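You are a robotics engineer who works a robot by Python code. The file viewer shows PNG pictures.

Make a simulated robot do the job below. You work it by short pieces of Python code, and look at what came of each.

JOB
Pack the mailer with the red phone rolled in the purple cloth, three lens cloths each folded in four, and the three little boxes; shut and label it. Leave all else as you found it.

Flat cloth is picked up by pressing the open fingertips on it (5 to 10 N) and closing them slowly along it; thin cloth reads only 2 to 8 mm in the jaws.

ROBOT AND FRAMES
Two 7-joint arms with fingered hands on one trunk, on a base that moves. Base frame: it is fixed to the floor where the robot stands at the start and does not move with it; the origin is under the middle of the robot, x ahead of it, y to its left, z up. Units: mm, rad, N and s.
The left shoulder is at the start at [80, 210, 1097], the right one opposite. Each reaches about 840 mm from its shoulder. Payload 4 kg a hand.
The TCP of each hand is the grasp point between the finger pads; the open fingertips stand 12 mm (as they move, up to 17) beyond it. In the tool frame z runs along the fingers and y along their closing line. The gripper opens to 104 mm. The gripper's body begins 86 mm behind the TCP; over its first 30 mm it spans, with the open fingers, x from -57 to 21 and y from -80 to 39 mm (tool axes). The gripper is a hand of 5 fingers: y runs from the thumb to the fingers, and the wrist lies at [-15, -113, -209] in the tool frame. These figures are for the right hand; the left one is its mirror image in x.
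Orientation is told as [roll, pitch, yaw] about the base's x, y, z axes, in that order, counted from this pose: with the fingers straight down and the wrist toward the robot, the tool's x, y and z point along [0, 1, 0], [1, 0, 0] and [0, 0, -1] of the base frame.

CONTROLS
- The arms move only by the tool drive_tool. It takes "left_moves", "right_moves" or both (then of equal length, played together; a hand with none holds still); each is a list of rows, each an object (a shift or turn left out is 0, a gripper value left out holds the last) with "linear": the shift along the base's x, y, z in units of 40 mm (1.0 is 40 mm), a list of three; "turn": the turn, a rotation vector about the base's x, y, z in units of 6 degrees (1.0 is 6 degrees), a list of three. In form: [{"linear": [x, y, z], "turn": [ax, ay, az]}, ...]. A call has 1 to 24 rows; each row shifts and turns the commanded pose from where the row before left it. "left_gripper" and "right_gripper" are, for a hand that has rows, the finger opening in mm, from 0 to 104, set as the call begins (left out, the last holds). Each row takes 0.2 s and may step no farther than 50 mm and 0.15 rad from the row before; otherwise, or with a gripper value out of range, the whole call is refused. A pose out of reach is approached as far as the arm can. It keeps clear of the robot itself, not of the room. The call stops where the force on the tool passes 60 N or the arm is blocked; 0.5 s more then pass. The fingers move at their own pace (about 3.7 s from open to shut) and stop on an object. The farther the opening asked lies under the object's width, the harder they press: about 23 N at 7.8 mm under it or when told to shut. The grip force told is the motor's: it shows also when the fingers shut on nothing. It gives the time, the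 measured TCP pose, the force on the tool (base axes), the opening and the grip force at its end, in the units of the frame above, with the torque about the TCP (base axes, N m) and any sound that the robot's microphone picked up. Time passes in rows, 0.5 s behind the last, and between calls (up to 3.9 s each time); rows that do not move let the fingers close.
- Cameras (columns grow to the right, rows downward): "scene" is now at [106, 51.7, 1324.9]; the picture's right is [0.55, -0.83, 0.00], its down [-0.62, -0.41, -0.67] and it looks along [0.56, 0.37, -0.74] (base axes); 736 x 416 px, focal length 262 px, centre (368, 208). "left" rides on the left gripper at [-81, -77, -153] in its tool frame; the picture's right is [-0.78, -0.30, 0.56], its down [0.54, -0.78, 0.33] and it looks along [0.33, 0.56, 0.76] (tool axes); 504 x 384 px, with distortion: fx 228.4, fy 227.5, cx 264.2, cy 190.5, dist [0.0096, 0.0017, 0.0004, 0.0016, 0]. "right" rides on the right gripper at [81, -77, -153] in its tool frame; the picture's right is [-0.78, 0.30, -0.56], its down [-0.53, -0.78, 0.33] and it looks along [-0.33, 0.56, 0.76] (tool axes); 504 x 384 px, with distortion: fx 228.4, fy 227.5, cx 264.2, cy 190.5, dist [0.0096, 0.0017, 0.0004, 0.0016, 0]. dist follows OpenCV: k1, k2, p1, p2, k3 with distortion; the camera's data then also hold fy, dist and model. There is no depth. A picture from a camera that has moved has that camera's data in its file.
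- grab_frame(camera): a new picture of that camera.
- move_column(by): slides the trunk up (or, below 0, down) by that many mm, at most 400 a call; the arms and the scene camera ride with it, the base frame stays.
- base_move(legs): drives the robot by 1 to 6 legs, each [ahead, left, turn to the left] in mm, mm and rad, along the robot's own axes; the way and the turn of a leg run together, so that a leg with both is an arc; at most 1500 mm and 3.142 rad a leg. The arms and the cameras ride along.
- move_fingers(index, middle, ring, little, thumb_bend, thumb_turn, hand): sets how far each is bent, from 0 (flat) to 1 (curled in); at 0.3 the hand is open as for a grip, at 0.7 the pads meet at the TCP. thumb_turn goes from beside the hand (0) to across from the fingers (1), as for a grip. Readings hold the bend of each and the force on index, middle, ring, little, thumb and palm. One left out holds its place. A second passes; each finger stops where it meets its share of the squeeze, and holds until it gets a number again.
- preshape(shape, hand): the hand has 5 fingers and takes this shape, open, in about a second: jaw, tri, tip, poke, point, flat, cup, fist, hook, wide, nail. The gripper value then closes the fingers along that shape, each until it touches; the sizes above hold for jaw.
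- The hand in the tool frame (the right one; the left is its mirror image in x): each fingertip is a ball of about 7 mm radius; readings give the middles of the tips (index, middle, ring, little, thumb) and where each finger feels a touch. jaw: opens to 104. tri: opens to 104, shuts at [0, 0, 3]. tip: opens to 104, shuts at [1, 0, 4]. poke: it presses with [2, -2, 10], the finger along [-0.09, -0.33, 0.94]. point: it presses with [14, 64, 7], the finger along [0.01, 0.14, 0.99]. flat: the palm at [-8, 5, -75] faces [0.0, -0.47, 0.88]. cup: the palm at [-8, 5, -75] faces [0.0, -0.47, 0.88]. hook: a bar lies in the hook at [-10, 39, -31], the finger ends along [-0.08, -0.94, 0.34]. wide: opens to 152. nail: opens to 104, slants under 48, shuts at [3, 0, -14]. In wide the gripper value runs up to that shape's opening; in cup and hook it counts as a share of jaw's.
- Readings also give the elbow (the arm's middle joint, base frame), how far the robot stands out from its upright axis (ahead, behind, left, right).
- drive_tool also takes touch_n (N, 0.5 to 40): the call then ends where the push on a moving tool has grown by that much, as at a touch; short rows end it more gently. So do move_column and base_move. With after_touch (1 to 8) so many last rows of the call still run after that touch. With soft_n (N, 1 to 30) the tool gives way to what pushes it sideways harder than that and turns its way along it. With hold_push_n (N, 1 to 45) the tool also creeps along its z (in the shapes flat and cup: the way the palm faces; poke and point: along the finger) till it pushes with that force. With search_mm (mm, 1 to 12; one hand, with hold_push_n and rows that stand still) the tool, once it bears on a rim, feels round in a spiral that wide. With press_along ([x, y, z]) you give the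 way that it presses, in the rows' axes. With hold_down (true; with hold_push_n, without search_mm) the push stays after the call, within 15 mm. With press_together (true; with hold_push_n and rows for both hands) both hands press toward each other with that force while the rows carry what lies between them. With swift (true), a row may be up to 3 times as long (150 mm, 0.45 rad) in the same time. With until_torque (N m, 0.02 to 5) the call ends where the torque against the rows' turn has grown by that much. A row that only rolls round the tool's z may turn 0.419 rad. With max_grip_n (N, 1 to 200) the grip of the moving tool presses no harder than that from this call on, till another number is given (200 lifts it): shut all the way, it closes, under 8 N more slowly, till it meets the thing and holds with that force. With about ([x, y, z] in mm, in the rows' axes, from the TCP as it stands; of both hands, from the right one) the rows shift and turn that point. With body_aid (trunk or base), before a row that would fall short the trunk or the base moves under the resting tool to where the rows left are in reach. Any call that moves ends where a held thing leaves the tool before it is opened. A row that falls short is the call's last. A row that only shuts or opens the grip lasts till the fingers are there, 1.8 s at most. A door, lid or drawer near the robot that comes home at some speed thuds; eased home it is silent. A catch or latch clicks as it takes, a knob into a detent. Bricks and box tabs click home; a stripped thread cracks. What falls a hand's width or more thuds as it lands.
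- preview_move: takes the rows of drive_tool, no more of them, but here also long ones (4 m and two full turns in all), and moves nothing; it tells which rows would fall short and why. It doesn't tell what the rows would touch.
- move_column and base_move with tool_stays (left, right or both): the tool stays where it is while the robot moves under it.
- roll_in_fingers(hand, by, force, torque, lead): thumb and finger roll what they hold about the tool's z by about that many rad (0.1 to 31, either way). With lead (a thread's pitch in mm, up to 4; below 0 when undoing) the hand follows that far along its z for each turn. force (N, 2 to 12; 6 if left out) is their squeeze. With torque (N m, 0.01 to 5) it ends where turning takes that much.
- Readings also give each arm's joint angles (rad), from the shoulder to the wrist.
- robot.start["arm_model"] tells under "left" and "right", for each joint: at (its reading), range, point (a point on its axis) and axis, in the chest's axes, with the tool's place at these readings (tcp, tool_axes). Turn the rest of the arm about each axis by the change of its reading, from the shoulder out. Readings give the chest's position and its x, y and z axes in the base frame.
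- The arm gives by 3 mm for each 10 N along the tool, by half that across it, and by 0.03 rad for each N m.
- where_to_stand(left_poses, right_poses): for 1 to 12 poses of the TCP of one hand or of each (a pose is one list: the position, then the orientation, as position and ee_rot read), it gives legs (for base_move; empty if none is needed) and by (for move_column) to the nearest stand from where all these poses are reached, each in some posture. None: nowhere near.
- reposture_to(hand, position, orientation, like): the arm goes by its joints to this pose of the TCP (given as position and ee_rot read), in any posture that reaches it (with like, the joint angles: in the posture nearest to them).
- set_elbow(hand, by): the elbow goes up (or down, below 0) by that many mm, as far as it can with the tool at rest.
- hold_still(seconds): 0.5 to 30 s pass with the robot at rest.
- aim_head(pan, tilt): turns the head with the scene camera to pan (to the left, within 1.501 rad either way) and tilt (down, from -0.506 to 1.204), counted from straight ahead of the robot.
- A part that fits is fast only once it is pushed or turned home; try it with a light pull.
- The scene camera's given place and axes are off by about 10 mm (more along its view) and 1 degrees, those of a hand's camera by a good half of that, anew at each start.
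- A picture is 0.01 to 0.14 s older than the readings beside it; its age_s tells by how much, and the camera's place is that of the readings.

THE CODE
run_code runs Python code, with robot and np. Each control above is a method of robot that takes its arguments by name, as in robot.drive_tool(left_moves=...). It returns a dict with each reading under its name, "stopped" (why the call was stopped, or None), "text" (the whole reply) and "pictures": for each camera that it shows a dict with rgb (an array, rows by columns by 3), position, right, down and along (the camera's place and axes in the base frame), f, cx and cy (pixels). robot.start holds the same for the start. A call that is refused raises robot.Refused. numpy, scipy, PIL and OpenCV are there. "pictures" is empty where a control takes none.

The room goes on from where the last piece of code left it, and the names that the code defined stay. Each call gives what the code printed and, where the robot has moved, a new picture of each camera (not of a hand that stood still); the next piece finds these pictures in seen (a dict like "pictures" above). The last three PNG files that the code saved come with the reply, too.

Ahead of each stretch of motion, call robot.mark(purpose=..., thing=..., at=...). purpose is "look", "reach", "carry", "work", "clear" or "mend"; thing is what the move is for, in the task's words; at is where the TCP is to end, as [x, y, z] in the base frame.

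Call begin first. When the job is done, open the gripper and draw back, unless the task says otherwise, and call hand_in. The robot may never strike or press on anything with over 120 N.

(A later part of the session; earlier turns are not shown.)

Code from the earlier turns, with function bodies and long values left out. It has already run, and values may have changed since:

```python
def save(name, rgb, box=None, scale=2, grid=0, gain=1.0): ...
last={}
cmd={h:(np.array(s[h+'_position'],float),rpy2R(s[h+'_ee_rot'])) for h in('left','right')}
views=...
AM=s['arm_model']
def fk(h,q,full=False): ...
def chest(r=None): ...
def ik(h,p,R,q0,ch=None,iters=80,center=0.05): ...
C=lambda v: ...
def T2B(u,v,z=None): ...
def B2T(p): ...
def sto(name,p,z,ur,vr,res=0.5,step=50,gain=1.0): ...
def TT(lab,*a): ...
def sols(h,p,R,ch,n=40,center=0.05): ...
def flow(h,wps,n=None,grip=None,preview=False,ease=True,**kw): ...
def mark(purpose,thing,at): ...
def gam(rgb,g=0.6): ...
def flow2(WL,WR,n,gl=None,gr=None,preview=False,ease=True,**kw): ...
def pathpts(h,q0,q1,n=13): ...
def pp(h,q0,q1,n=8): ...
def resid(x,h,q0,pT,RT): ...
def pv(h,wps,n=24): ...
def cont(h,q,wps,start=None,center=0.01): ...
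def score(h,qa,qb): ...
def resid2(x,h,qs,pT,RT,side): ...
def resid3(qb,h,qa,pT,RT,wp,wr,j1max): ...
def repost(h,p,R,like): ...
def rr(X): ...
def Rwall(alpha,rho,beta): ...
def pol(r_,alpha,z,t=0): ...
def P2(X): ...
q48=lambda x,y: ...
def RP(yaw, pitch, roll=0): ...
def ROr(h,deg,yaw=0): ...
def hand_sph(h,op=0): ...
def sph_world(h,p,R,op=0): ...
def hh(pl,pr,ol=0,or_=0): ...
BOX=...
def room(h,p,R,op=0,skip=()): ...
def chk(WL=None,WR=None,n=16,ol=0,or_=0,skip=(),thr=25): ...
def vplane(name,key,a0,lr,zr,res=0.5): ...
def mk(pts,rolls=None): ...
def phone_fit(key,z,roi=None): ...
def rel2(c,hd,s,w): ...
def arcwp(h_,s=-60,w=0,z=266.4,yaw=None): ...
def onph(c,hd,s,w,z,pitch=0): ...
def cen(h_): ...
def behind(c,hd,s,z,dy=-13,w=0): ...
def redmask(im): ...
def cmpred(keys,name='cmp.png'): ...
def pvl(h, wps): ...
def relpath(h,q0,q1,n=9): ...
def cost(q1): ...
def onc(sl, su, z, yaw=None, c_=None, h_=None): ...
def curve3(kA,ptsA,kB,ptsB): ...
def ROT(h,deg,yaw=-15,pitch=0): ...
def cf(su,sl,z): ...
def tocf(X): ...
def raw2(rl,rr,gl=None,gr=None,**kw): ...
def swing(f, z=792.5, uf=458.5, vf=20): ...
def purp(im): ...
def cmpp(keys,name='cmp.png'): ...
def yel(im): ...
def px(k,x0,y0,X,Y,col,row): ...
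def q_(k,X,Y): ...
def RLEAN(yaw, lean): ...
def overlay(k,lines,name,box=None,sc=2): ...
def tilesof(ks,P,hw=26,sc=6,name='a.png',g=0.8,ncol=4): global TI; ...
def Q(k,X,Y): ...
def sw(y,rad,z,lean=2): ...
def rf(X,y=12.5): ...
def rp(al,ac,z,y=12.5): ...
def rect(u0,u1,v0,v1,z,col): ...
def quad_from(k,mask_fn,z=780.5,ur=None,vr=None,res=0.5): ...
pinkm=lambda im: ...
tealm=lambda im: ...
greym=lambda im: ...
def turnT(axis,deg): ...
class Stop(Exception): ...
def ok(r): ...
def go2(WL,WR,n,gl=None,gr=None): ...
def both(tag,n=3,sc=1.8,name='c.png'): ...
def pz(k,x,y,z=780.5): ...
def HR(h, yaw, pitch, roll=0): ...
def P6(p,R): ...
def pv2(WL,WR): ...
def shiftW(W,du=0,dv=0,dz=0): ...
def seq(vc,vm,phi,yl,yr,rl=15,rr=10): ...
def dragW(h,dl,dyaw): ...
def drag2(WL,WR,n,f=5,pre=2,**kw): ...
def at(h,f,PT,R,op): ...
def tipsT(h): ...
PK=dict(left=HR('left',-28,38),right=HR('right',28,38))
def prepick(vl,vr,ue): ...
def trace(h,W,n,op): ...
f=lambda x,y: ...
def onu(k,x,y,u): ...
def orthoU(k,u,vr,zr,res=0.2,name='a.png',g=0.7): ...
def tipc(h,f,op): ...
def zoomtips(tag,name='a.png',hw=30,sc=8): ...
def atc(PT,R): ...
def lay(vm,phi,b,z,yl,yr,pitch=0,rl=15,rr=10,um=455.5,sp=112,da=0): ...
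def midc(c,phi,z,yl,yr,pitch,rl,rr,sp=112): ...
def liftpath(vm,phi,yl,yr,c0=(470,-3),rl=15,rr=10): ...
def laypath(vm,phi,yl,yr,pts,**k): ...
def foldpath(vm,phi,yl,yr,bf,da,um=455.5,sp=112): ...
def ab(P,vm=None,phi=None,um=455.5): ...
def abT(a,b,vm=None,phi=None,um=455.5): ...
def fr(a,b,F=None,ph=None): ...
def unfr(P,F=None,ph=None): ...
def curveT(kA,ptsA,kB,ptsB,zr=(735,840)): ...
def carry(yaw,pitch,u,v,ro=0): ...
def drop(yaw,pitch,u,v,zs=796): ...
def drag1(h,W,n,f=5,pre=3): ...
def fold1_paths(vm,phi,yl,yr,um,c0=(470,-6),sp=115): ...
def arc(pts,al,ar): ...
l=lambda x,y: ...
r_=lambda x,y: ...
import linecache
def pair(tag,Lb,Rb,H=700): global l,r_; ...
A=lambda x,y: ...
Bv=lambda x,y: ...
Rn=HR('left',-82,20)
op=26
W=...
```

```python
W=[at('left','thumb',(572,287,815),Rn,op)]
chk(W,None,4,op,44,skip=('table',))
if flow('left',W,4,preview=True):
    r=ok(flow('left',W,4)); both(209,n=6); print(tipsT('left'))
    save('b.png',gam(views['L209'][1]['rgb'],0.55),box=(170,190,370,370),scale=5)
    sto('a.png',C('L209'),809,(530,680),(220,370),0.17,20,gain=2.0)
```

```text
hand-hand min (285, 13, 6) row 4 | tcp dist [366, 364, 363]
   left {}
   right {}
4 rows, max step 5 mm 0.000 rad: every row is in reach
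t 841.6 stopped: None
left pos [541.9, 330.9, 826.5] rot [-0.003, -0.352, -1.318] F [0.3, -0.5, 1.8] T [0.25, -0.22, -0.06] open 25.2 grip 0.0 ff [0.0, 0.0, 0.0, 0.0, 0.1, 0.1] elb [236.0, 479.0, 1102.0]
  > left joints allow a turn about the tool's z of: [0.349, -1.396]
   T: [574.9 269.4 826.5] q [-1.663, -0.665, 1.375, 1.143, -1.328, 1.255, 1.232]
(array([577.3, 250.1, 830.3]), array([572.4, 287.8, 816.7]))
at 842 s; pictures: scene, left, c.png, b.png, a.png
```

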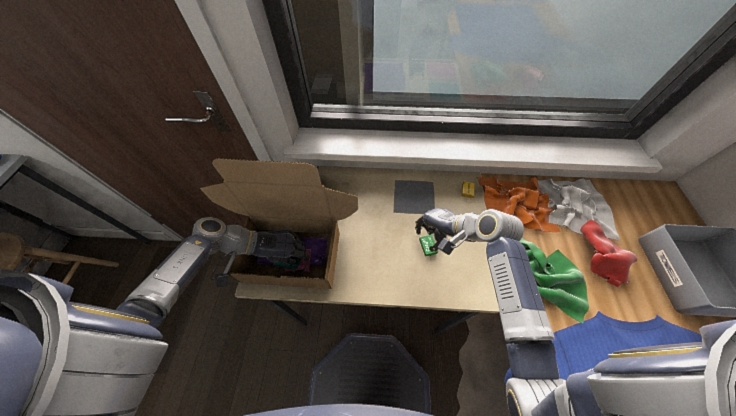

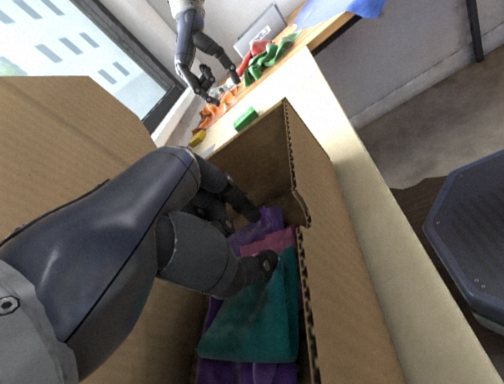

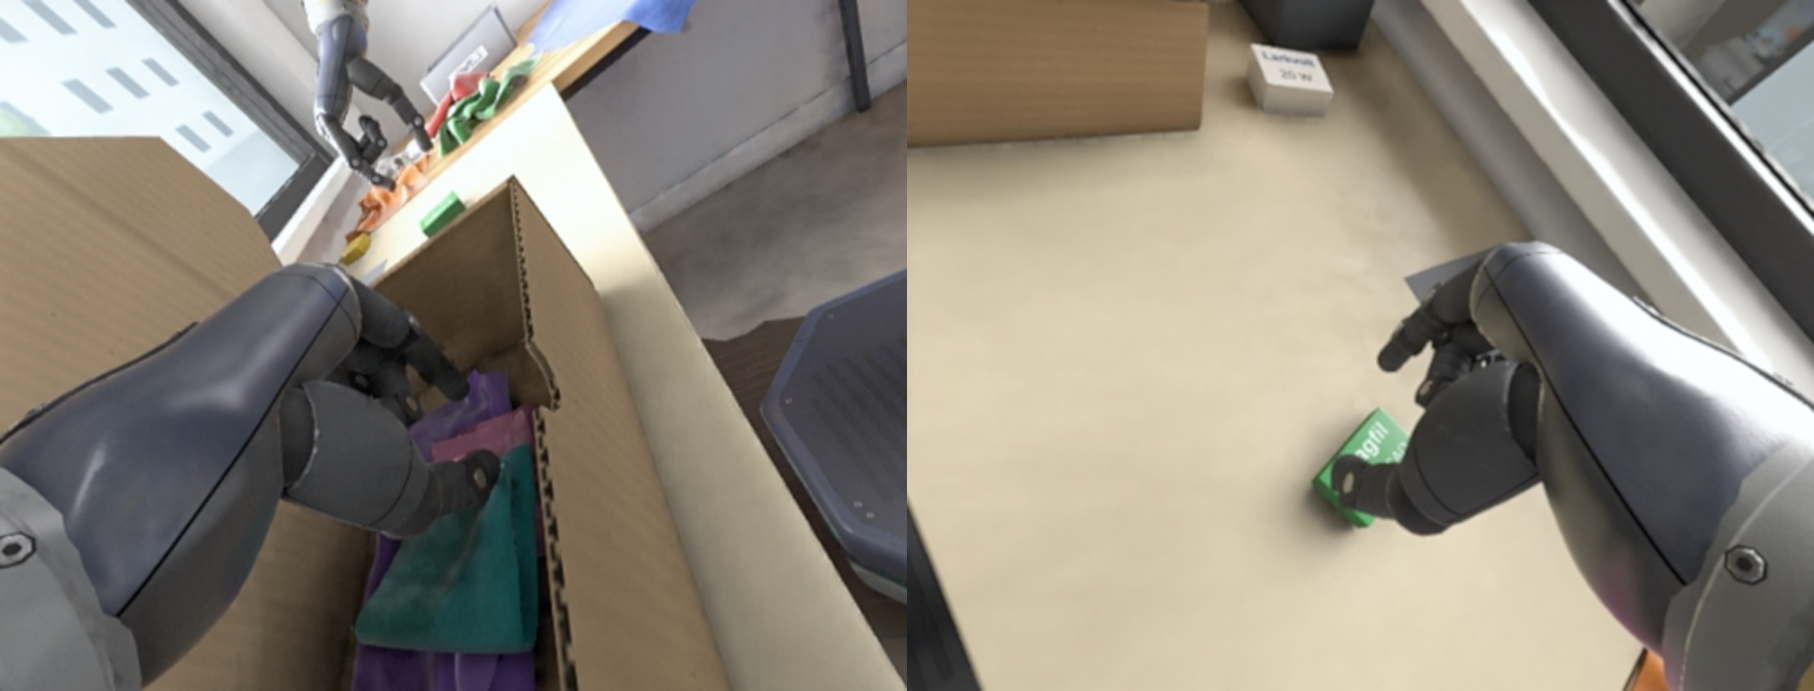

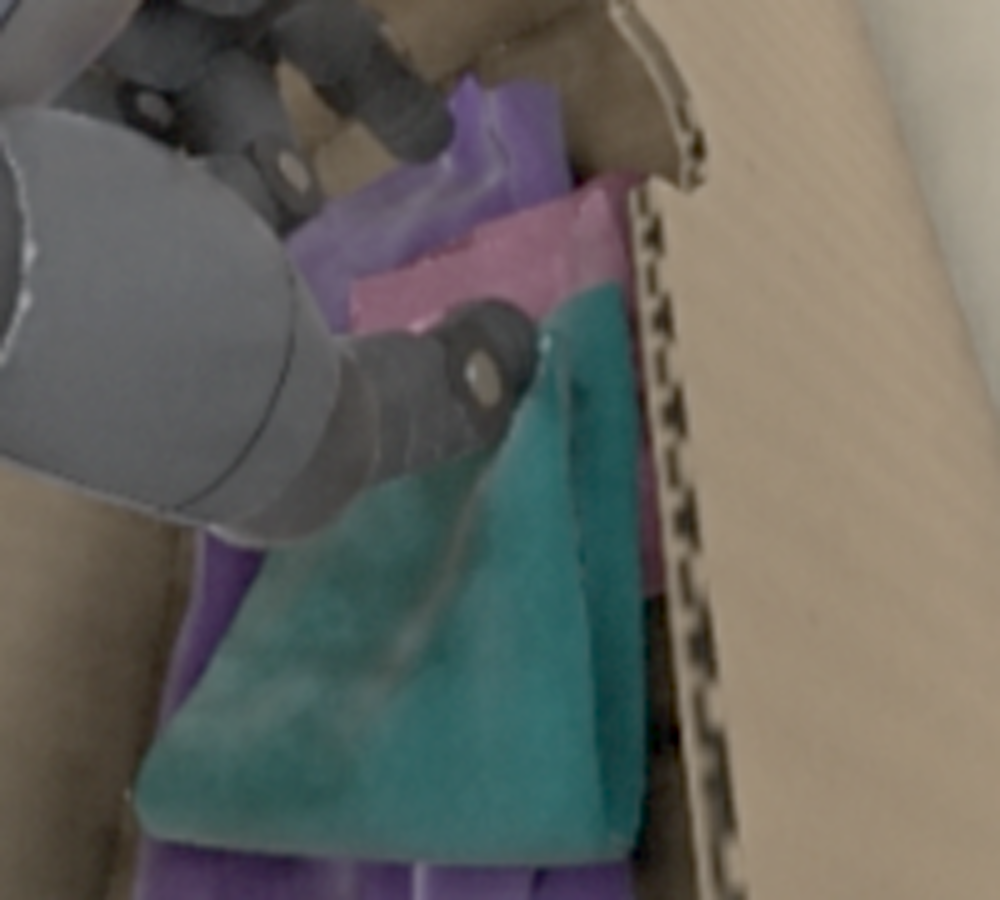

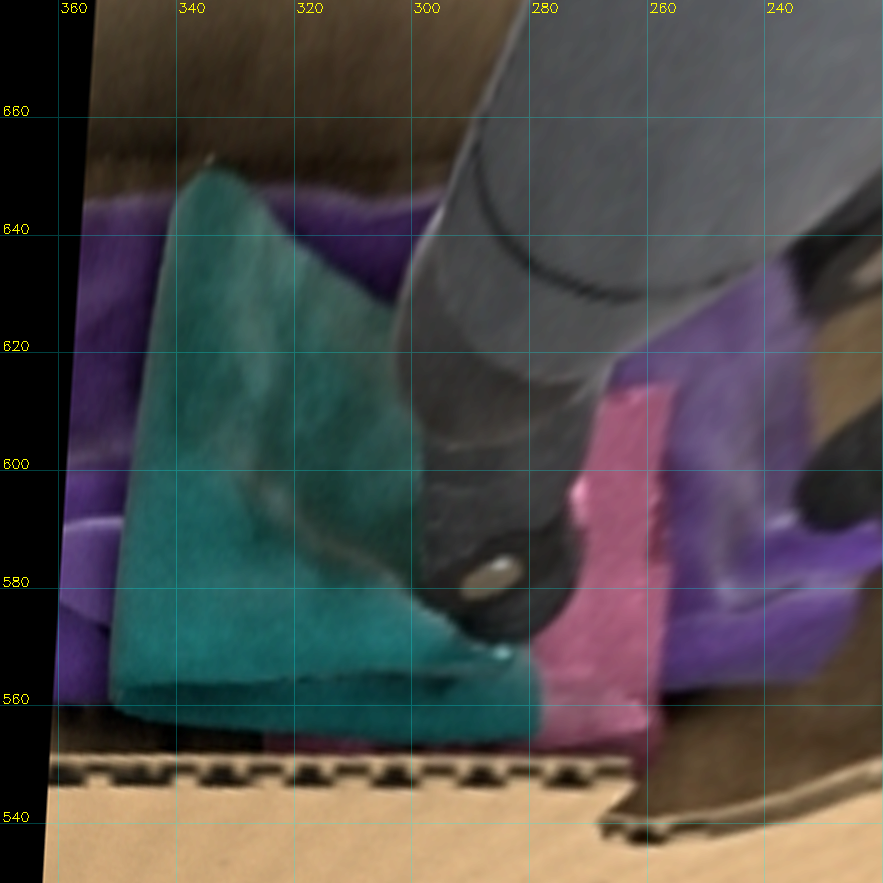

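```python
p,R=cmd['left']
W=[(p+T2B(0,0,22),R),(T2B(585,285,935),HR('left',-70,20))]
chk(W,None,8,op,44,skip=('table',))
mark('clear','teal lens cloth',W[-1][0])
r=ok(flow('left',W,7)); both(210,n=6)
save('b.png',gam(views['L210'][1]['rgb'],0.55),box=(250,230,400,384),scale=6)
sto('a.png',C('L210'),809,(530,680),(220,370),0.17,20,gain=2.0)
```

```text
hand-hand min (285, 13, 6) row 0 | tcp dist [363, 361, 363, 372, 380]
   left {}
   right {}
t 844.0 stopped: None
left pos [550.5, 347.7, 935.1] rot [0.0, -0.356, -1.108] F [0.5, 0.1, 0.6] T [-0.05, -0.05, -0.27] open 25.2 grip 0.1 ff [0.0, 0.0, 0.0, 0.0, 0.0, 0.0] elb [184.0, 491.0, 1124.0]
  > left joints allow a turn about the tool's z of: [0.873, -1.222]
   T: [585.3 285.2 935.1] q [-1.417, -0.775, 1.361, 1.562, -1.358, 1.203, 1.621]
at 844 s; pictures: scene, left, c.png, b.png, a.png
```

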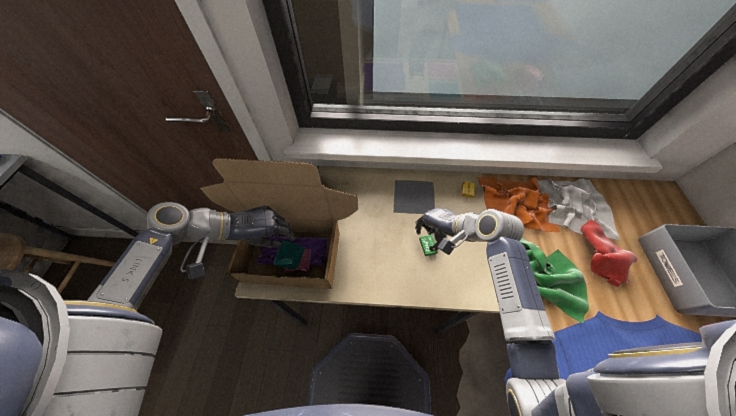

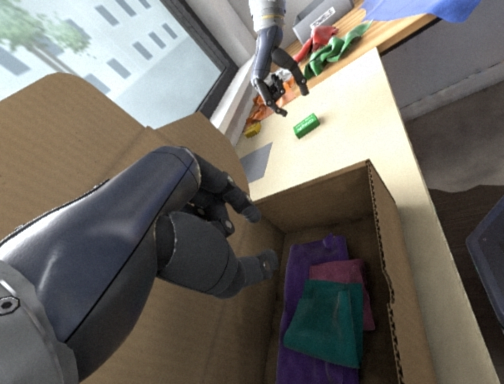

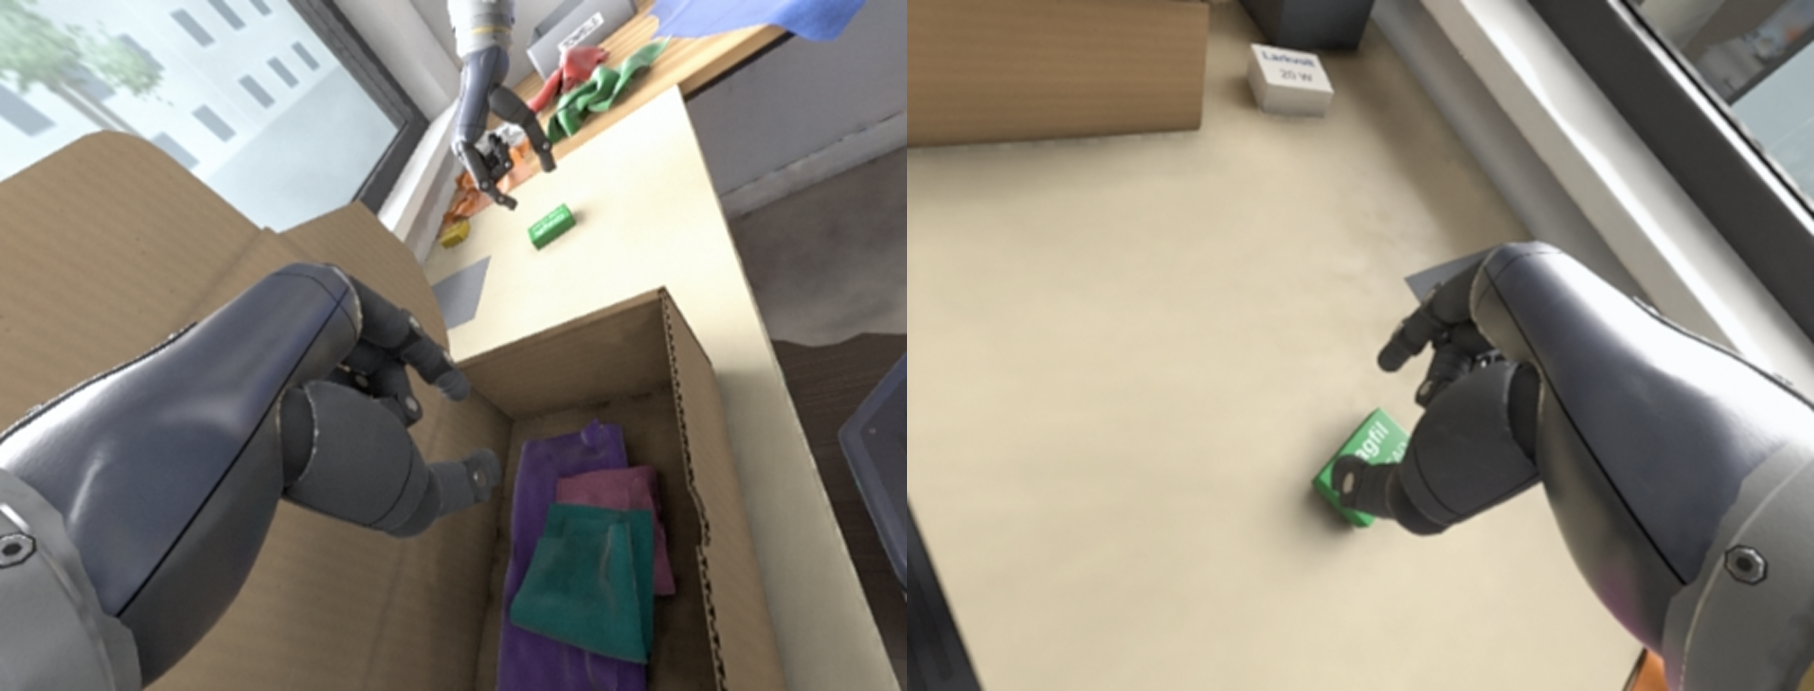

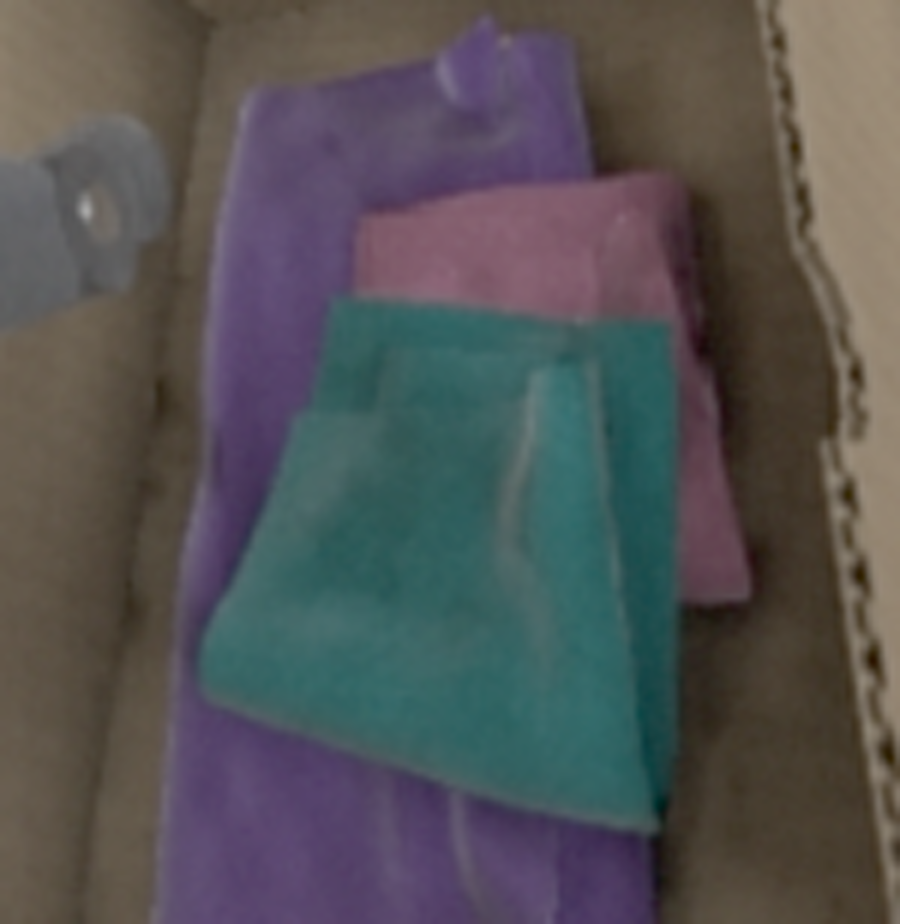

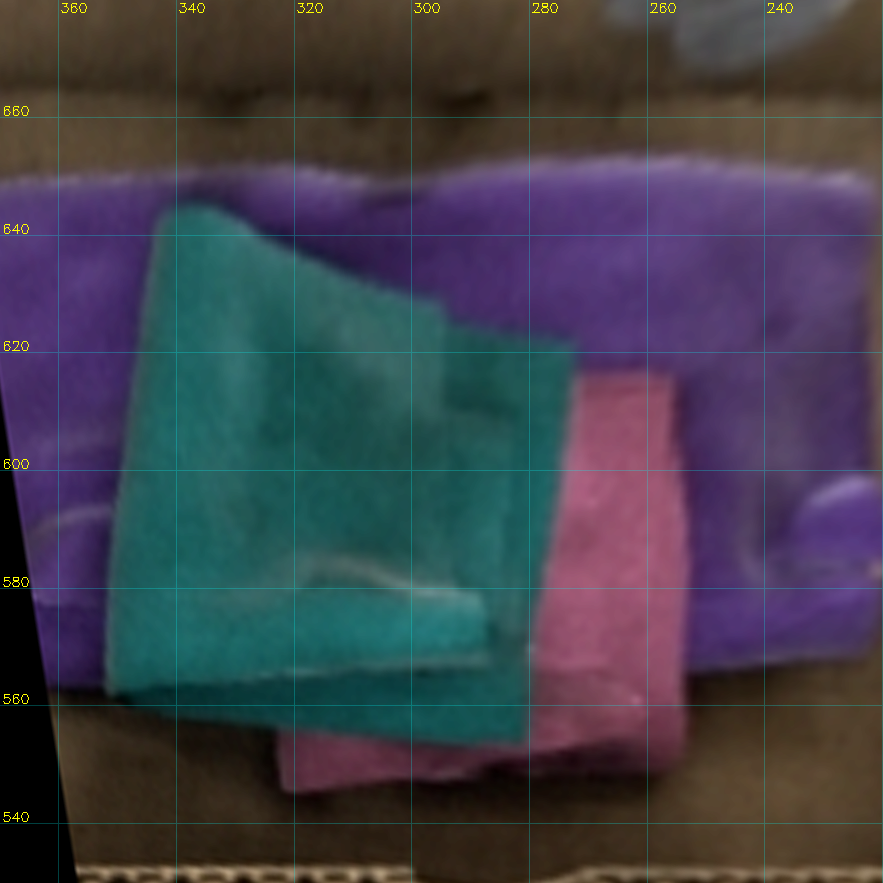

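```python
print(quad_from('S210',greym,780.5,(740,940),(-180,40)))
print(quad_from('L196',greym,780.5,(740,940),(-180,40)))
print(quad_from('L193',greym,780.5,(740,940),(-180,40)))
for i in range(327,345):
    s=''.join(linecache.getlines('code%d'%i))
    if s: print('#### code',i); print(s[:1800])
```

```text
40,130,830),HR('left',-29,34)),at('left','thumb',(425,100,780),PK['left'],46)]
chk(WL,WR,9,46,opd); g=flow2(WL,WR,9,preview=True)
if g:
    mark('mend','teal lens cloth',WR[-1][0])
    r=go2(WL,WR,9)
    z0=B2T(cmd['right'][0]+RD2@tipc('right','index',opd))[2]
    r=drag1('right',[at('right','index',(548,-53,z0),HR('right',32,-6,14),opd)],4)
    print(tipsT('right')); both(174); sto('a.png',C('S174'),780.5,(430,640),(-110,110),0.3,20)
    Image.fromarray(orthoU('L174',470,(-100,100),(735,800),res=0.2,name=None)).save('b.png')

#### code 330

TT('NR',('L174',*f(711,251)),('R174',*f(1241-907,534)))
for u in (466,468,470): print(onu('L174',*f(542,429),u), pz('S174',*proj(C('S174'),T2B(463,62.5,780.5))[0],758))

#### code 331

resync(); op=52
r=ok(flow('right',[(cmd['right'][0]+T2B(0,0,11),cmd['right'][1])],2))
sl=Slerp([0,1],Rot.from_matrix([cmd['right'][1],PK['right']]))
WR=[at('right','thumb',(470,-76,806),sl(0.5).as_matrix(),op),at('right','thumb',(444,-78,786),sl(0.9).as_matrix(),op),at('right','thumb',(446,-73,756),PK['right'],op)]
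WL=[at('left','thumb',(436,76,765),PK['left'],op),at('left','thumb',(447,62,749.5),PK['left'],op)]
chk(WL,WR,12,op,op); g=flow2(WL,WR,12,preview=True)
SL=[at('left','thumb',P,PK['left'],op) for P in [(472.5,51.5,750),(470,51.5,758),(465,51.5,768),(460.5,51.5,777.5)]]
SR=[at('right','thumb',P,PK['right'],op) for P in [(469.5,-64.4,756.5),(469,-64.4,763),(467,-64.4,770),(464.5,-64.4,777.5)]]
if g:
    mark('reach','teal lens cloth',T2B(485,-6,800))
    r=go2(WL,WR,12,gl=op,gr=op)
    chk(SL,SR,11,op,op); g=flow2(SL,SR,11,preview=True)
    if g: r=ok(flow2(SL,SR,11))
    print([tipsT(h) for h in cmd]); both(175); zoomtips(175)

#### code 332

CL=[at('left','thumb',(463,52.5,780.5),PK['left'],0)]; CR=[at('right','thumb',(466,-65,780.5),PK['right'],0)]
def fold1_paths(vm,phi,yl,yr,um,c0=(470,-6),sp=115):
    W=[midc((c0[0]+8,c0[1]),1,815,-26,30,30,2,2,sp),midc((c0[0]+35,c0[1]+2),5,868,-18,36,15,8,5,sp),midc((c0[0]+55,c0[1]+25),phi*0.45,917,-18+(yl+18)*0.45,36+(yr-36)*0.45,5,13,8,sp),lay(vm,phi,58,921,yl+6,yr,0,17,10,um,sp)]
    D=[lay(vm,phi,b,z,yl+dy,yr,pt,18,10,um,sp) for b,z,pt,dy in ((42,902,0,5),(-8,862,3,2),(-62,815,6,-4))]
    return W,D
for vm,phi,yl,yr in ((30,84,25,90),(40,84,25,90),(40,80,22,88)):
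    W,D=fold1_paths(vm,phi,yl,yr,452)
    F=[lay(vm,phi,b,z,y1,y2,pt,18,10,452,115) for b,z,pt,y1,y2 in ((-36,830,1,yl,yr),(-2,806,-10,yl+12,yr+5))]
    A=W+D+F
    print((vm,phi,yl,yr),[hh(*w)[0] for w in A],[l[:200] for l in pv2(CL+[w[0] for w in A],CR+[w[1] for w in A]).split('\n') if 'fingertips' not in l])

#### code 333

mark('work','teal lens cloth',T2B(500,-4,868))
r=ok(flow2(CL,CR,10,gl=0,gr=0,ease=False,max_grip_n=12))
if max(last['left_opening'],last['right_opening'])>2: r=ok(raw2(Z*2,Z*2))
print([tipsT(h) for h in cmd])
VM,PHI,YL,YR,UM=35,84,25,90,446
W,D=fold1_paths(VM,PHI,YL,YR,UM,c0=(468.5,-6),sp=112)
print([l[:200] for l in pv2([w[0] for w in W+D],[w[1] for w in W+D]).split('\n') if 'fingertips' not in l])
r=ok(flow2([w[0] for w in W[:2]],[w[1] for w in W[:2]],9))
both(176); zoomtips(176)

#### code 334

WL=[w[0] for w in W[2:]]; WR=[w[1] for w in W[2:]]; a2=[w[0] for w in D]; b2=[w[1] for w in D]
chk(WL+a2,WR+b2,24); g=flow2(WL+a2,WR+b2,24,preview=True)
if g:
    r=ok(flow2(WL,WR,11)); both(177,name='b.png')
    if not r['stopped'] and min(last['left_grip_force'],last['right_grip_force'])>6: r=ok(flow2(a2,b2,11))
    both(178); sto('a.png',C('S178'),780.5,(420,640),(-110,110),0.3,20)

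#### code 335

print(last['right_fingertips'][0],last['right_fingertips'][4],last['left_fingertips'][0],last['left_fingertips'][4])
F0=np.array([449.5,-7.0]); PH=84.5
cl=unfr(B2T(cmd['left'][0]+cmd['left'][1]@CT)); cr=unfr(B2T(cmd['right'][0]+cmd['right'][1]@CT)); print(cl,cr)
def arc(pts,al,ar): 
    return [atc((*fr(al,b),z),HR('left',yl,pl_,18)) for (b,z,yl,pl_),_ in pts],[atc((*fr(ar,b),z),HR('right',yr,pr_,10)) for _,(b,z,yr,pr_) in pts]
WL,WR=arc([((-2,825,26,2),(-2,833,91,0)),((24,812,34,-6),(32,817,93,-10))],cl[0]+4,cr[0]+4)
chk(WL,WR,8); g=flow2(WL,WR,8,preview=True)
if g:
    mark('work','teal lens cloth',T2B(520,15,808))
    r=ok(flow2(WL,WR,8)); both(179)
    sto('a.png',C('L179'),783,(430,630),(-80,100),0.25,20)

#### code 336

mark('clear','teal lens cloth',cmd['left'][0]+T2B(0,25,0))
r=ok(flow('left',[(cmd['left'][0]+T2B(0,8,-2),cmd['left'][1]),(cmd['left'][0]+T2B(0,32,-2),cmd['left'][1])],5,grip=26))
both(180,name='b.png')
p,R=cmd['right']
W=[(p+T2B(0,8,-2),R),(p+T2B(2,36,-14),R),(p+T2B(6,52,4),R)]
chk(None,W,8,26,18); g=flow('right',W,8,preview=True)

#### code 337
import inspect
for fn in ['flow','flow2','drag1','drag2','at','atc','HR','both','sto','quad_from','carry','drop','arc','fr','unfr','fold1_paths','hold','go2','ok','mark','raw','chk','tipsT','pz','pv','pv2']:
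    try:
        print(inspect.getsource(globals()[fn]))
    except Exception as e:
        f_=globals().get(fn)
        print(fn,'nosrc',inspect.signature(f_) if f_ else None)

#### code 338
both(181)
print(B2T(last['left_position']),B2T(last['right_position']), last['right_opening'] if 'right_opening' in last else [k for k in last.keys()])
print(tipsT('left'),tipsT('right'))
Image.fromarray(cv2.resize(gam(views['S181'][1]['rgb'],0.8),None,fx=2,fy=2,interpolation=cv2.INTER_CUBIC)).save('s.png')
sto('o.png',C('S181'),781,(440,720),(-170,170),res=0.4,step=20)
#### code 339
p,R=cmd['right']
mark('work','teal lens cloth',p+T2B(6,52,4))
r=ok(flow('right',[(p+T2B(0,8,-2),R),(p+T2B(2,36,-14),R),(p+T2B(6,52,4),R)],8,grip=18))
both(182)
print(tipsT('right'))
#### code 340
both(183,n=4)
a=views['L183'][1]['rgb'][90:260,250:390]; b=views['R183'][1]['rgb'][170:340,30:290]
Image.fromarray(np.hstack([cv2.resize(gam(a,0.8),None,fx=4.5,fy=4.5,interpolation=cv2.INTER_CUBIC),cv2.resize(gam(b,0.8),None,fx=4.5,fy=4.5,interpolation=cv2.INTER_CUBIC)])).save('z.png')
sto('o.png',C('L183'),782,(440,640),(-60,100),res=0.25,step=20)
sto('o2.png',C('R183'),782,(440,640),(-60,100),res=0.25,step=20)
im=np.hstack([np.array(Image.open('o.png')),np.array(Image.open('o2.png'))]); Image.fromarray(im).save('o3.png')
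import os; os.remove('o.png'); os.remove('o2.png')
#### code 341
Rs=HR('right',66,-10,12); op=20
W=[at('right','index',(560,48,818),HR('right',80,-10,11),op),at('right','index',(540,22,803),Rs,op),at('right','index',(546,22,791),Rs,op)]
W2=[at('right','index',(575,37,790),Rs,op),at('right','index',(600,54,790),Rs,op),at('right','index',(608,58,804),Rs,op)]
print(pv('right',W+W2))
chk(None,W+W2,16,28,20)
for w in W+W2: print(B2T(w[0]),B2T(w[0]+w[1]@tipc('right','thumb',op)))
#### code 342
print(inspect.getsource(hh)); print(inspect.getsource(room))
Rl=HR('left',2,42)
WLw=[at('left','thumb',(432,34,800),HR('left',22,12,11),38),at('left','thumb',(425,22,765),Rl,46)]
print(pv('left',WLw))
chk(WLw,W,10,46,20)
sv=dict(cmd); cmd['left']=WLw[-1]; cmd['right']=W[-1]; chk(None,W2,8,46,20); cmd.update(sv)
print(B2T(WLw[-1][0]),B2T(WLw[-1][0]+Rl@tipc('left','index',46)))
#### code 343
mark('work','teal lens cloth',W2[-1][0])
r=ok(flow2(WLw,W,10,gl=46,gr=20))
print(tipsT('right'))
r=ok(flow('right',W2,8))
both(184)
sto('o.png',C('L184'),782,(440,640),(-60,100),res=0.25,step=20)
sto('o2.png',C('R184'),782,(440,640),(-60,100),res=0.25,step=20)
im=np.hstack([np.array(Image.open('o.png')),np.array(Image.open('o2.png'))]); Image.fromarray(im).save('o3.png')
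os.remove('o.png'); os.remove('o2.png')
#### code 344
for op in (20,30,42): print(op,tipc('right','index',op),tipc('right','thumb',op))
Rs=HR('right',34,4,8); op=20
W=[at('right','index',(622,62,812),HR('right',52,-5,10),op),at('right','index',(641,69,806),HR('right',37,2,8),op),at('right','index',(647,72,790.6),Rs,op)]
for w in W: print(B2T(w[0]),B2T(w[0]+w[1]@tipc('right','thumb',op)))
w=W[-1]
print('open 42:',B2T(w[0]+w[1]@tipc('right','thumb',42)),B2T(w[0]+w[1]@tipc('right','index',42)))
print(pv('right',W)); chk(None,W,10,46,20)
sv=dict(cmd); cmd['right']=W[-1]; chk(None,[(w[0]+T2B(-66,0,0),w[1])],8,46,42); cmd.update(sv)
at 844 s; pictures: none, as the robot has not moved
```

```python
for k in ('S210','L196','L193','L198'): print(k,quad_from(k,greym,780.5,(740,940),(-180,40)))
sto('a.png',C('S210'),780.5,(600,960),(-330,130),0.45,20)
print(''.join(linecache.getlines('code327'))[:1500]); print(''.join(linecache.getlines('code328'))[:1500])
```

```text
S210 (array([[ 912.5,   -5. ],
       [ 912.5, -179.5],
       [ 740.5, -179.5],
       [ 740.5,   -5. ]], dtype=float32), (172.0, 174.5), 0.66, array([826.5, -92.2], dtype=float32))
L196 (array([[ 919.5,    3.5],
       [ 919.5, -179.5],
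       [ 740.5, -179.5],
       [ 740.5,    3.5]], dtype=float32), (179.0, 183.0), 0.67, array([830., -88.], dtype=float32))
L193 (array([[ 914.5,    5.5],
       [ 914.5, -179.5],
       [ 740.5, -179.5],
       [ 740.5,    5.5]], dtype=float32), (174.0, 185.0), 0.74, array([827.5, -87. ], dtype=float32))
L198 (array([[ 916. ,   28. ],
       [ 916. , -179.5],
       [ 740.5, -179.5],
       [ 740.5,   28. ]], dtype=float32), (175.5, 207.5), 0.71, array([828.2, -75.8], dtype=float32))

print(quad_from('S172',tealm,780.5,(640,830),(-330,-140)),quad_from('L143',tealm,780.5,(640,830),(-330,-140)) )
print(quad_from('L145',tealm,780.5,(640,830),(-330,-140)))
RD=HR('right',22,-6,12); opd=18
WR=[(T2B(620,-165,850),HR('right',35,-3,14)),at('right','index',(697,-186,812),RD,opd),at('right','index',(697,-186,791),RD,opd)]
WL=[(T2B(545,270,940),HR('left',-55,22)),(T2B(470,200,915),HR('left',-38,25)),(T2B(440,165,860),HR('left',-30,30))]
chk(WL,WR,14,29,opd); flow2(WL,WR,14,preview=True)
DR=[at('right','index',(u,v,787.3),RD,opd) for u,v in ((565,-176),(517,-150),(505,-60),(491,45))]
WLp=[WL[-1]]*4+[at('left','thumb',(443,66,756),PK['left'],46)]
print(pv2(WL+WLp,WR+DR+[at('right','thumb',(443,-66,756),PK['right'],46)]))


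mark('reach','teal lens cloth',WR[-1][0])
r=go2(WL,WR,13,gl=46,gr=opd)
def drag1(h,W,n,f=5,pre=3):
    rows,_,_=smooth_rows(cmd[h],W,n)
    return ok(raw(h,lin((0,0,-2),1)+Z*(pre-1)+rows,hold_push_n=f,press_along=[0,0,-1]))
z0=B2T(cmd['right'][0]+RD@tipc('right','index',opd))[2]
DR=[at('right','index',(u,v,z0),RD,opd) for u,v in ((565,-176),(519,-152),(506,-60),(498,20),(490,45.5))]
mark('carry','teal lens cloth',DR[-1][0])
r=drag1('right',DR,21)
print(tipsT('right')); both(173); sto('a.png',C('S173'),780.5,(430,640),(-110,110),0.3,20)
at 844 s; pictures: a.png
```

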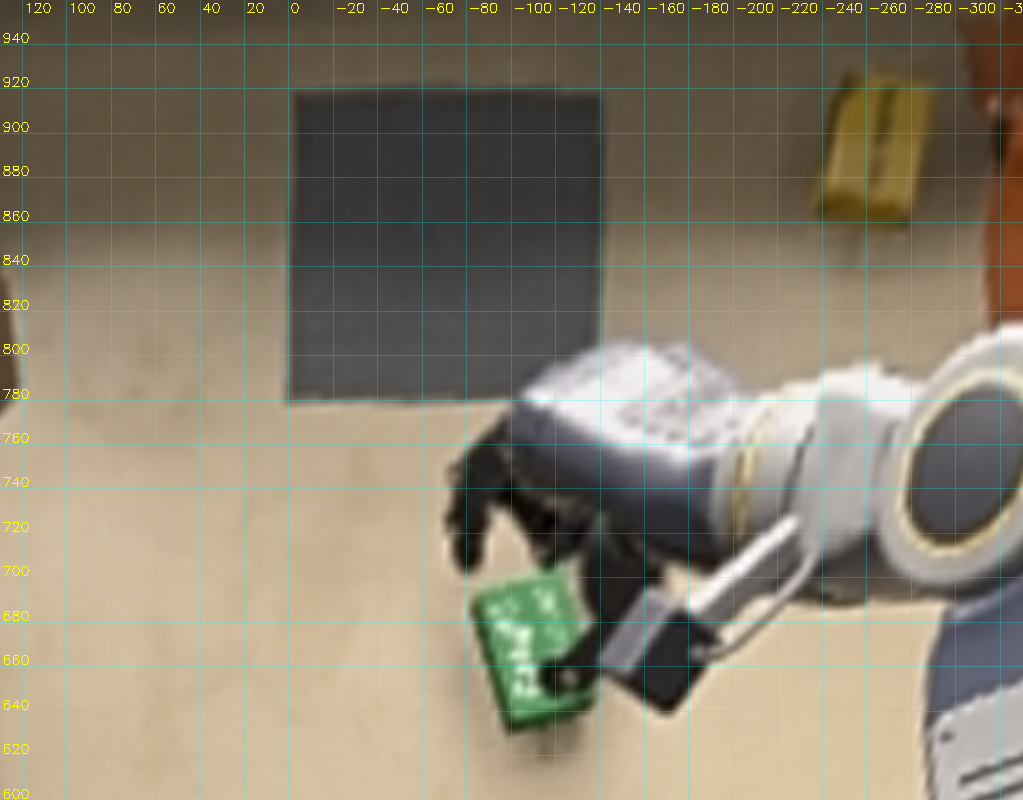

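```python
RG=HR('right',32,1.3,8); opd=44
WR=[(T2B(740,-75,865),HR('right',33,1,9)),at('right','thumb',(813,-85,815),RG,opd),at('right','thumb',(815,-85,791),RG,opd)]
WL=[(T2B(540,262,942),HR('left',-55,22)),(T2B(470,195,915),HR('left',-38,25)),(T2B(440,150,850),HR('left',-30,31)),at('left','thumb',(425,100,780),PK['left'],46)]
chk(WL,WR,14,46,opd); flow2(WL,WR,14,preview=True)
DR=[at('right','thumb',(u,v,788),RG,opd) for u,v in ((792,-40),(745,-13),(620,-13),(489.5,-18))]
sv=dict(cmd); cmd['left']=WL[-1]; cmd['right']=WR[-1]; chk(None,DR,20,46,opd); cmd.update(sv)
print(pv('right',WR+DR)); print(B2T(WR[-1][0]+RG@tipc('right','index',opd))); print(BOX)
```

```text
hand-hand min (263, 6, 25) row 6 | tcp dist [380, 380, 384, 391, 413, 442, 442, 427]
   left {'front': ((22, 12), 11), 'rightw': ((22, 12), 11)}
   right {'table': ((3, 1), 14), 'sill': ((22, 13), 13)}
max step 31 mm 0.083 rad: right hand would fall short: row 2, 3, 4, 5, 6, 7, 8, 9, 10, 11, 12 (row 2: joint 1 at its end (1 is at the shoulder); short by 12.0 mm and 0.0 rad; another posture of the arm reaches the last pose; with body_aid the robot looks for a place from which the rows are in reach)
left fingertips at the last pose, as now bent (base frame): [[449.0, 132.0, 811.0], [405.0, 159.0, 837.0], [404.0, 177.0, 842.0], [404.0, 188.0, 846.0], [418.0, 144.0, 787.0]]
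right fingertips at the last pose, as now bent (base frame): [[868.0, 41.0, 790.0], [851.0, 7.0, 838.0], [859.0, -8.0, 844.0], [866.0, -19.0, 849.0], [821.0, 4.0, 789.0]]
hand-hand min (68, 7, 25) row 17 | tcp dist [427, 407, 376, 337, 300, 263, 227, 193, 160, 132, 117]
   left {}
   right {'table': ((0, 1), 2), 'sill': ((22, 13), 0)}
right hand would fall short: row 2, 3, 4, 5, 6, 7, 8, 9 (row 2: joint 1 at its end (1 is at the shoulder); short by 24.0 mm and 0.017 rad; another posture of the arm reac
[864.7 -53.5 791.9]
{'front': ((511, 515), (174, 442), (780, 872)), 'back': ((679, 684), (174, 442), (780, 872)), 'rightw': ((511, 683), (174, 185), (780, 872)), 'leftw': ((511, 683), (432, 442), (780, 872)), 'lid': ((680, 690), (186, 428), (872, 1125)), 'dustR': ((680, 690), (107, 190), (895, 1030)), 'dustL': ((680, 690), (425, 511), (895, 1030)), 'table': ((479, 968), (-321, 445), (750, 780)), 'sill': ((942, 1100), (-900, 500), (845, 885)), 'wood': ((0, 968), (-1100, -312), (740, 790))}
at 844 s; pictures: scene
```

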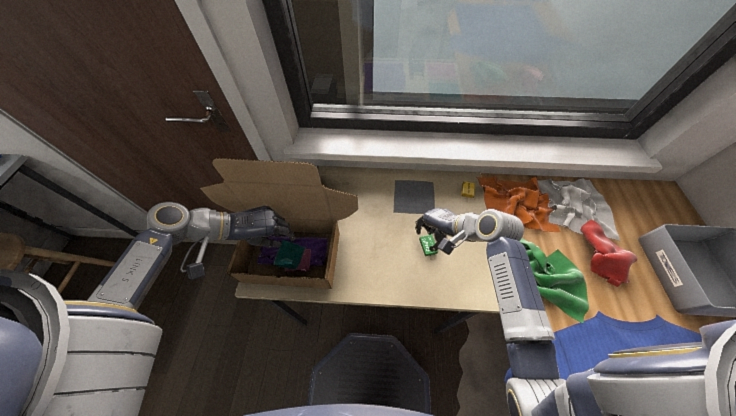

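```python
print(np.round(AM['right']['range'],2))
ch=chest()
q0=np.array(last['right_joint angles'])
for lab,w in (('now',cmd['right']),('mid',WR[0]),('above',WR[1]),('on',WR[2]),('d2',DR[1]),('end',DR[-1])):
    print(lab,[(round(s[0],2),s[1],s[2].round(2).tolist(),B2T(s[3]).round()) for s in sols('right',*w,ch,n=16)])
print(B2T(last['right_elbow']))
for alt in ([(T2B(700,-130,850),HR('right',35,0,9))],[(T2B(720,-40,840),HR('right',35,0,9))],[(T2B(720,-75,830),HR('right',45,0,4))],[(T2B(720,-75,830),HR('right',25,0,0))],[(T2B(720,-75,840),HR('right',32,8,16))]):
    print(pv('right',alt+WR[1:]))
```

```text
[[-1.9  1.9]
 [-1.1  2.2]
 [-2.6  2.6]
 [ 0.   2.6]
 [-2.9  2.9]
 [-2.   2. ]
 [-3.   3. ]]
now [(np.float64(0.76), 6, [0.44, 0.03, -0.33, 1.61, 0.56, -1.25, -0.73], array([ 280., -162., 1034.])), (np.float64(0.74), 6, [-0.37, 0.03, 0.5, 1.61, 0.54, -1.26, -0.75], array([ 281., -154., 1034.])), (np.float64(0.59), 3, [1.22, 0.85, -1.98, 1.61, 0.98, -0.65, -0.0], array([ 354., -382., 1142.])), (np.float64(0.3), 5, [1.04, 0.05, -0.96, 1.61, -2.56, 1.24, 2.44], array([ 279., -171., 1035.])), (np.float64(0.24), 3, [-0.68, 1.27, 2.32, 1.61, 2.61, 1.27, 1.08], array([ 509.,   34., 1260.])), (np.float64(0.18), 1, [-1.69, -0.29, 1.53, 1.61, 0.73, -1.08, -0.49], array([ 282., -248., 1047.])), (np.float64(0.18), 3, [0.84, 1.33, -2.39, 1.61, 0.5, -0.18, 1.13], array([ 478., -389., 1278.]))]
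mid [(np.float64(1.03), 1, [0.84, 0.65, -1.38, 1.26, 0.96, -0.82, -0.27], array([ 396., -305., 1093.])), (np.float64(0.91), 6, [0.3, 0.34, -0.35, 1.26, 0.61, -1.09, -0.61], array([ 368., -190., 1046.])), (np.float64(0.82), 6, [-0.24, 0.34, 0.41, 1.26, 0.43, -1.18, -0.78], array([ 371., -132., 1046.])), (np.float64(0.74), 6, [-0.71, 0.59, 1.28, 1.26, 0.1, -1.27, -1.11], array([ 401.,  -40., 1082.])), (np.float64(0.34), 5, [-0.58, 1.25, 2.19, 1.26, 2.52, 1.09, 1.33], array([ 524.,   11., 1251.])), (np.float64(0.22), 3, [0.59, 1.35, -2.35, 1.26, 1.68, -0.09, 0.13], array([ 530., -336., 1283.])), (np.float64(0.1), 3, [0.52, 1.41, -2.46, 1.26, 0.3, 0.02, 1.64], array([ 545., -319., 1303.]))]
above [(np.float64(0.53), 4, [0.23, 0.75, -0.66, 0.57, 1.02, -0.73, -0.71], array([ 476., -216., 1104.])), (np.float64(0.53), 4, [0.21, 0.74, -0.58, 0.57, -2.17, 0.74, 2.41], array([ 474., -210., 1101.])), (np.float64(0.53), 4, [-0.02, 0.7, 0.12, 0.57, 0.55, -0.85, -0.88], array([ 470., -154., 1093.])), (np.float64(0.53), 4, [-0.26, 0.8, 0.98, 0.57, 0.02, -0.9, -1.12], array([ 488.,  -90., 1119.])), (np.float64(0.5), 3, [-0.28, 1.1, 2.06, 0.57, 2.34, 0.79, 1.65], array([ 547.,  -68., 1207.])), (np.float64(0.48), 3, [0.32, 1.11, -2.09, 0.57, -0.62, 0.37, 2.29], array([ 545., -262., 1209.]))]
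on [(np.float64(0.36), 4, [0.26, 0.88, -1.28, 0.4, 1.7, -0.54, -0.82], array([ 507., -236., 1139.])), (np.float64(0.36), 4, [0.1, 0.76, -0.3, 0.4, 0.89, -0.71, -0.9], array([ 483., -184., 1104.])), (np.float64(0.36), 4, [0.26, 1.0, -1.9, 0.4, -0.7, 0.43, 2.19], array([ 535., -243., 1179.])), (np.float64(0.36), 4, [0.24, 0.85, -1.11, 0.4, -1.6, 0.58, 2.32], array([ 500., -230., 1130.])), (np.float64(0.36), 4, [-0.08, 0.77, 0.45, 0.4, 0.39, -0.78, -1.04], array([ 485., -135., 1106.])), (np.float64(0.36), 4, [-0.19, 1.03, 2.03, 0.4, 2.3, 0.72, 1.7], array([ 544.,  -91., 1188.]))]
d2 [(np.float64(0.81), 4, [0.41, 0.76, -1.5, 0.85, 1.1, -0.45, -0.11], array([ 471., -260., 1115.])), (np.float64(0.81), 4, [0.23, 0.52, -0.76, 0.85, 0.76, -0.66, -0.4], array([ 422., -204., 1068.])), (np.float64(0.81), 4, [-0.72, 0.81, 1.62, 0.85, -0.18, -0.86, -1.29], array([ 443.,   -1., 1130.])), (np.float64(0.81), 4, [-0.23, 0.45, 0.15, 0.85, 0.47, -0.79, -0.68], array([ 401., -131., 1056.])), (np.float64(0.28), 7, [0.2, 0.51, -0.69, 0.85, -2.4, 0.67, 2.72], array([ 419., -198., 1065.])), (np.float64(0.27), 5, [-0.61, 1.07, 2.18, 0.85, 2.59, 0.76, 1.49], array([ 502.,    7., 1202.])), (np.float64(0.14), 3, [0.21, 1.17, -2.43, 0.85, 0.39, 0.02, 1.64], array([ 565., -231., 1232.]))]
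end [(np.float64(0.75), 2, [-0.31, -0.4, -0.03, 1.66, 0.38, -0.66, -0.4], array([ 163., -202., 1066.])), (np.float64(0.13), 5, [0.8, -0.57, -0.55, 1.66, -2.73, 0.87, 2.04], array([ 161.,  -40., 1092.])), (np.float64(0.03), 3, [1.17, 0.75, -2.54, 1.66, -0.2, -0.55, 1.24], array([ 366., -364., 1126.]))]
[ 278.9 -216.9 1040. ]
right hand would fall short: row 5, 6, 7, 8, 9, 10, 11, 12, 13, 14, 15, 16, 17, 18, 19, 20, 21, 22, 24 (row 5: joint 1 at its end (1 is at the shoulder); short by 13.0 mm
right hand would fall short: row 3, 4, 5, 6, 7, 8, 9, 10, 11, 12, 13, 14, 15, 16, 17, 18, 19, 20, 22 (row 3: joint 1 at its end (1 is at the shoulder); short by 12.0 mm a
right hand would fall short: row 3, 4, 5, 6, 7, 8, 9, 10, 11, 12, 13, 14, 15, 16, 17, 18, 19, 20, 22 (row 3: joint 1 at its end (1 is at the shoulder); short by 10.0 mm a
right hand would fall short: row 4, 5, 6, 7, 8, 9, 10, 11, 12, 13, 14, 15, 16, 17, 18, 19, 20, 21, 23 (row 4: joint 1 at its end (1 is at the shoulder); short by 11.0 mm 
right hand would fall short: row 4, 5, 6, 7, 8, 9, 10, 11, 12, 13, 14, 15, 16, 17, 18, 19, 20, 23 (row 4: joint 1 at its end (1 is at the shoulder); short by 10.0 mm and
at 844 s; pictures: scene
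```

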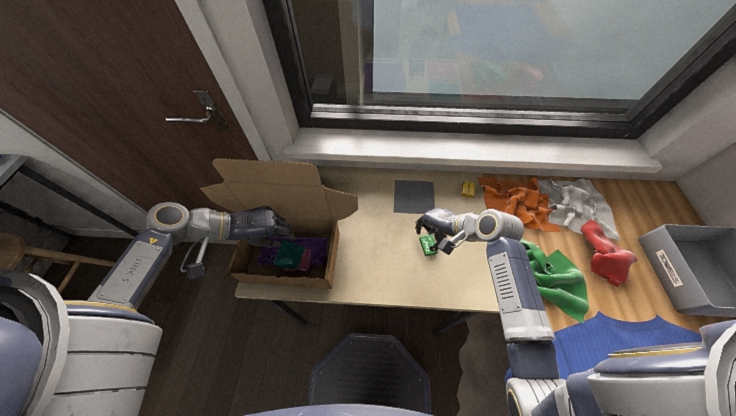

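```python
cp,cR=ch
tgt=at('right','thumb',(808,-86,840),RG,opd)
for like in ([-0.02,0.7,0.12,0.7,0.55,-0.85,-0.88],[-0.4,0.8,0.98,0.7,0.02,-0.9,-1.12],[-0.25,0.7,0.55,0.7,0.3,-0.9,-1.0]):
    q1,err,mg,j,el,wr=ik('right',*tgt,like,ch)
    P=[]
    for s in np.linspace(0,1,7):
        pp,RR=fk('right',q0+(q1-q0)*s)[:2]; P.append(B2T(cp+cR@pp).round().tolist())
    print(q1.round(2),round(err,1),B2T(el),P)
```

```text
[-0.   0.7  0.1  0.7  0.5 -0.9 -0.8] 0.0 [ 458.7 -155.9 1085. ] [[641.0, -85.0, 869.0], [610.0, -39.0, 818.0], [611.0, 16.0, 798.0], [646.0, 57.0, 802.0], [705.0, 64.0, 817.0], [773.0, 23.0, 833.0], [834.0, -71.0, 844.0]]
[-0.3  0.8  0.9  0.7  0.1 -1.  -1.1] 0.0 [ 476.8  -81.7 1111.6] [[641.0, -85.0, 869.0], [620.0, -76.0, 812.0], [618.0, -47.0, 778.0], [643.0, -17.0, 768.0], [694.0, -2.0, 779.0], [762.0, -18.0, 805.0], [834.0, -71.0, 844.0]]
[-0.2  0.7  0.5  0.7  0.3 -1.  -0.9] 0.0 [ 464.6 -115.6 1093.2] [[641.0, -85.0, 869.0], [615.0, -59.0, 814.0], [615.0, -19.0, 787.0], [644.0, 16.0, 782.0], [699.0, 27.0, 795.0], [767.0, -0.0, 817.0], [834.0, -71.0, 844.0]]
at 844 s; pictures: none, as the robot has not moved
```

```python
for T_ in ((690,-80,885),(720,-78,890),(750,-75,890)):
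    tg=(T2B(*T_),HR('right',33,0,9))
    for like in ([0.0,0.3,0.1,1.4,0.55,-1.2,-0.75],[-0.5,0.3,0.7,1.4,0.4,-1.2,-0.85]):
        q1,err,mg,j,el,wr=ik('right',*tg,like,ch,center=0)
        P=[]
        for s in np.linspace(0,1,7):
            pp,RR=fk('right',q0+(q1-q0)*s)[:2]; P.append(B2T(cp+cR@pp).round().astype(int).tolist())
        print(T_,q1.round(2),round(err,1),P)
```

```text
(690, -80, 885) [-0.   0.2  0.1  1.5  0.5 -1.2 -0.7] 0.0 [[641, -85, 869], [617, -73, 850], [609, -55, 843], [617, -42, 848], [637, -39, 859], [664, -51, 872], [690, -80, 885]]
(690, -80, 885) [-0.5  0.2  0.7  1.5  0.4 -1.3 -0.8] 0.0 [[641, -85, 869], [624, -79, 852], [617, -69, 845], [623, -60, 846], [638, -56, 854], [662, -62, 868], [690, -80, 885]]
(720, -78, 890) [-0.   0.3  0.1  1.4  0.5 -1.2 -0.7] 0.0 [[641, -85, 869], [616, -65, 846], [610, -41, 839], [624, -23, 845], [652, -20, 859], [687, -37, 876], [720, -78, 890]]
(720, -78, 890) [-0.5  0.3  0.7  1.4  0.3 -1.3 -0.8] 0.0 [[641, -85, 869], [622, -75, 847], [616, -60, 838], [626, -47, 839], [650, -42, 850], [683, -52, 867], [720, -78, 890]]
(750, -75, 890) [-0.   0.4  0.1  1.3  0.5 -1.2 -0.7] 0.0 [[641, -85, 869], [614, -58, 841], [610, -27, 833], [630, -3, 840], [666, 0, 856], [710, -23, 875], [750, -75, 890]]
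(750, -75, 890) [-0.4  0.5  0.7  1.3  0.3 -1.3 -0.8] 0.0 [[641, -85, 869], [620, -71, 841], [616, -51, 828], [631, -33, 830], [662, -27, 842], [704, -40, 863], [750, -75, 890]]
at 844 s; pictures: none, as the robot has not moved
```

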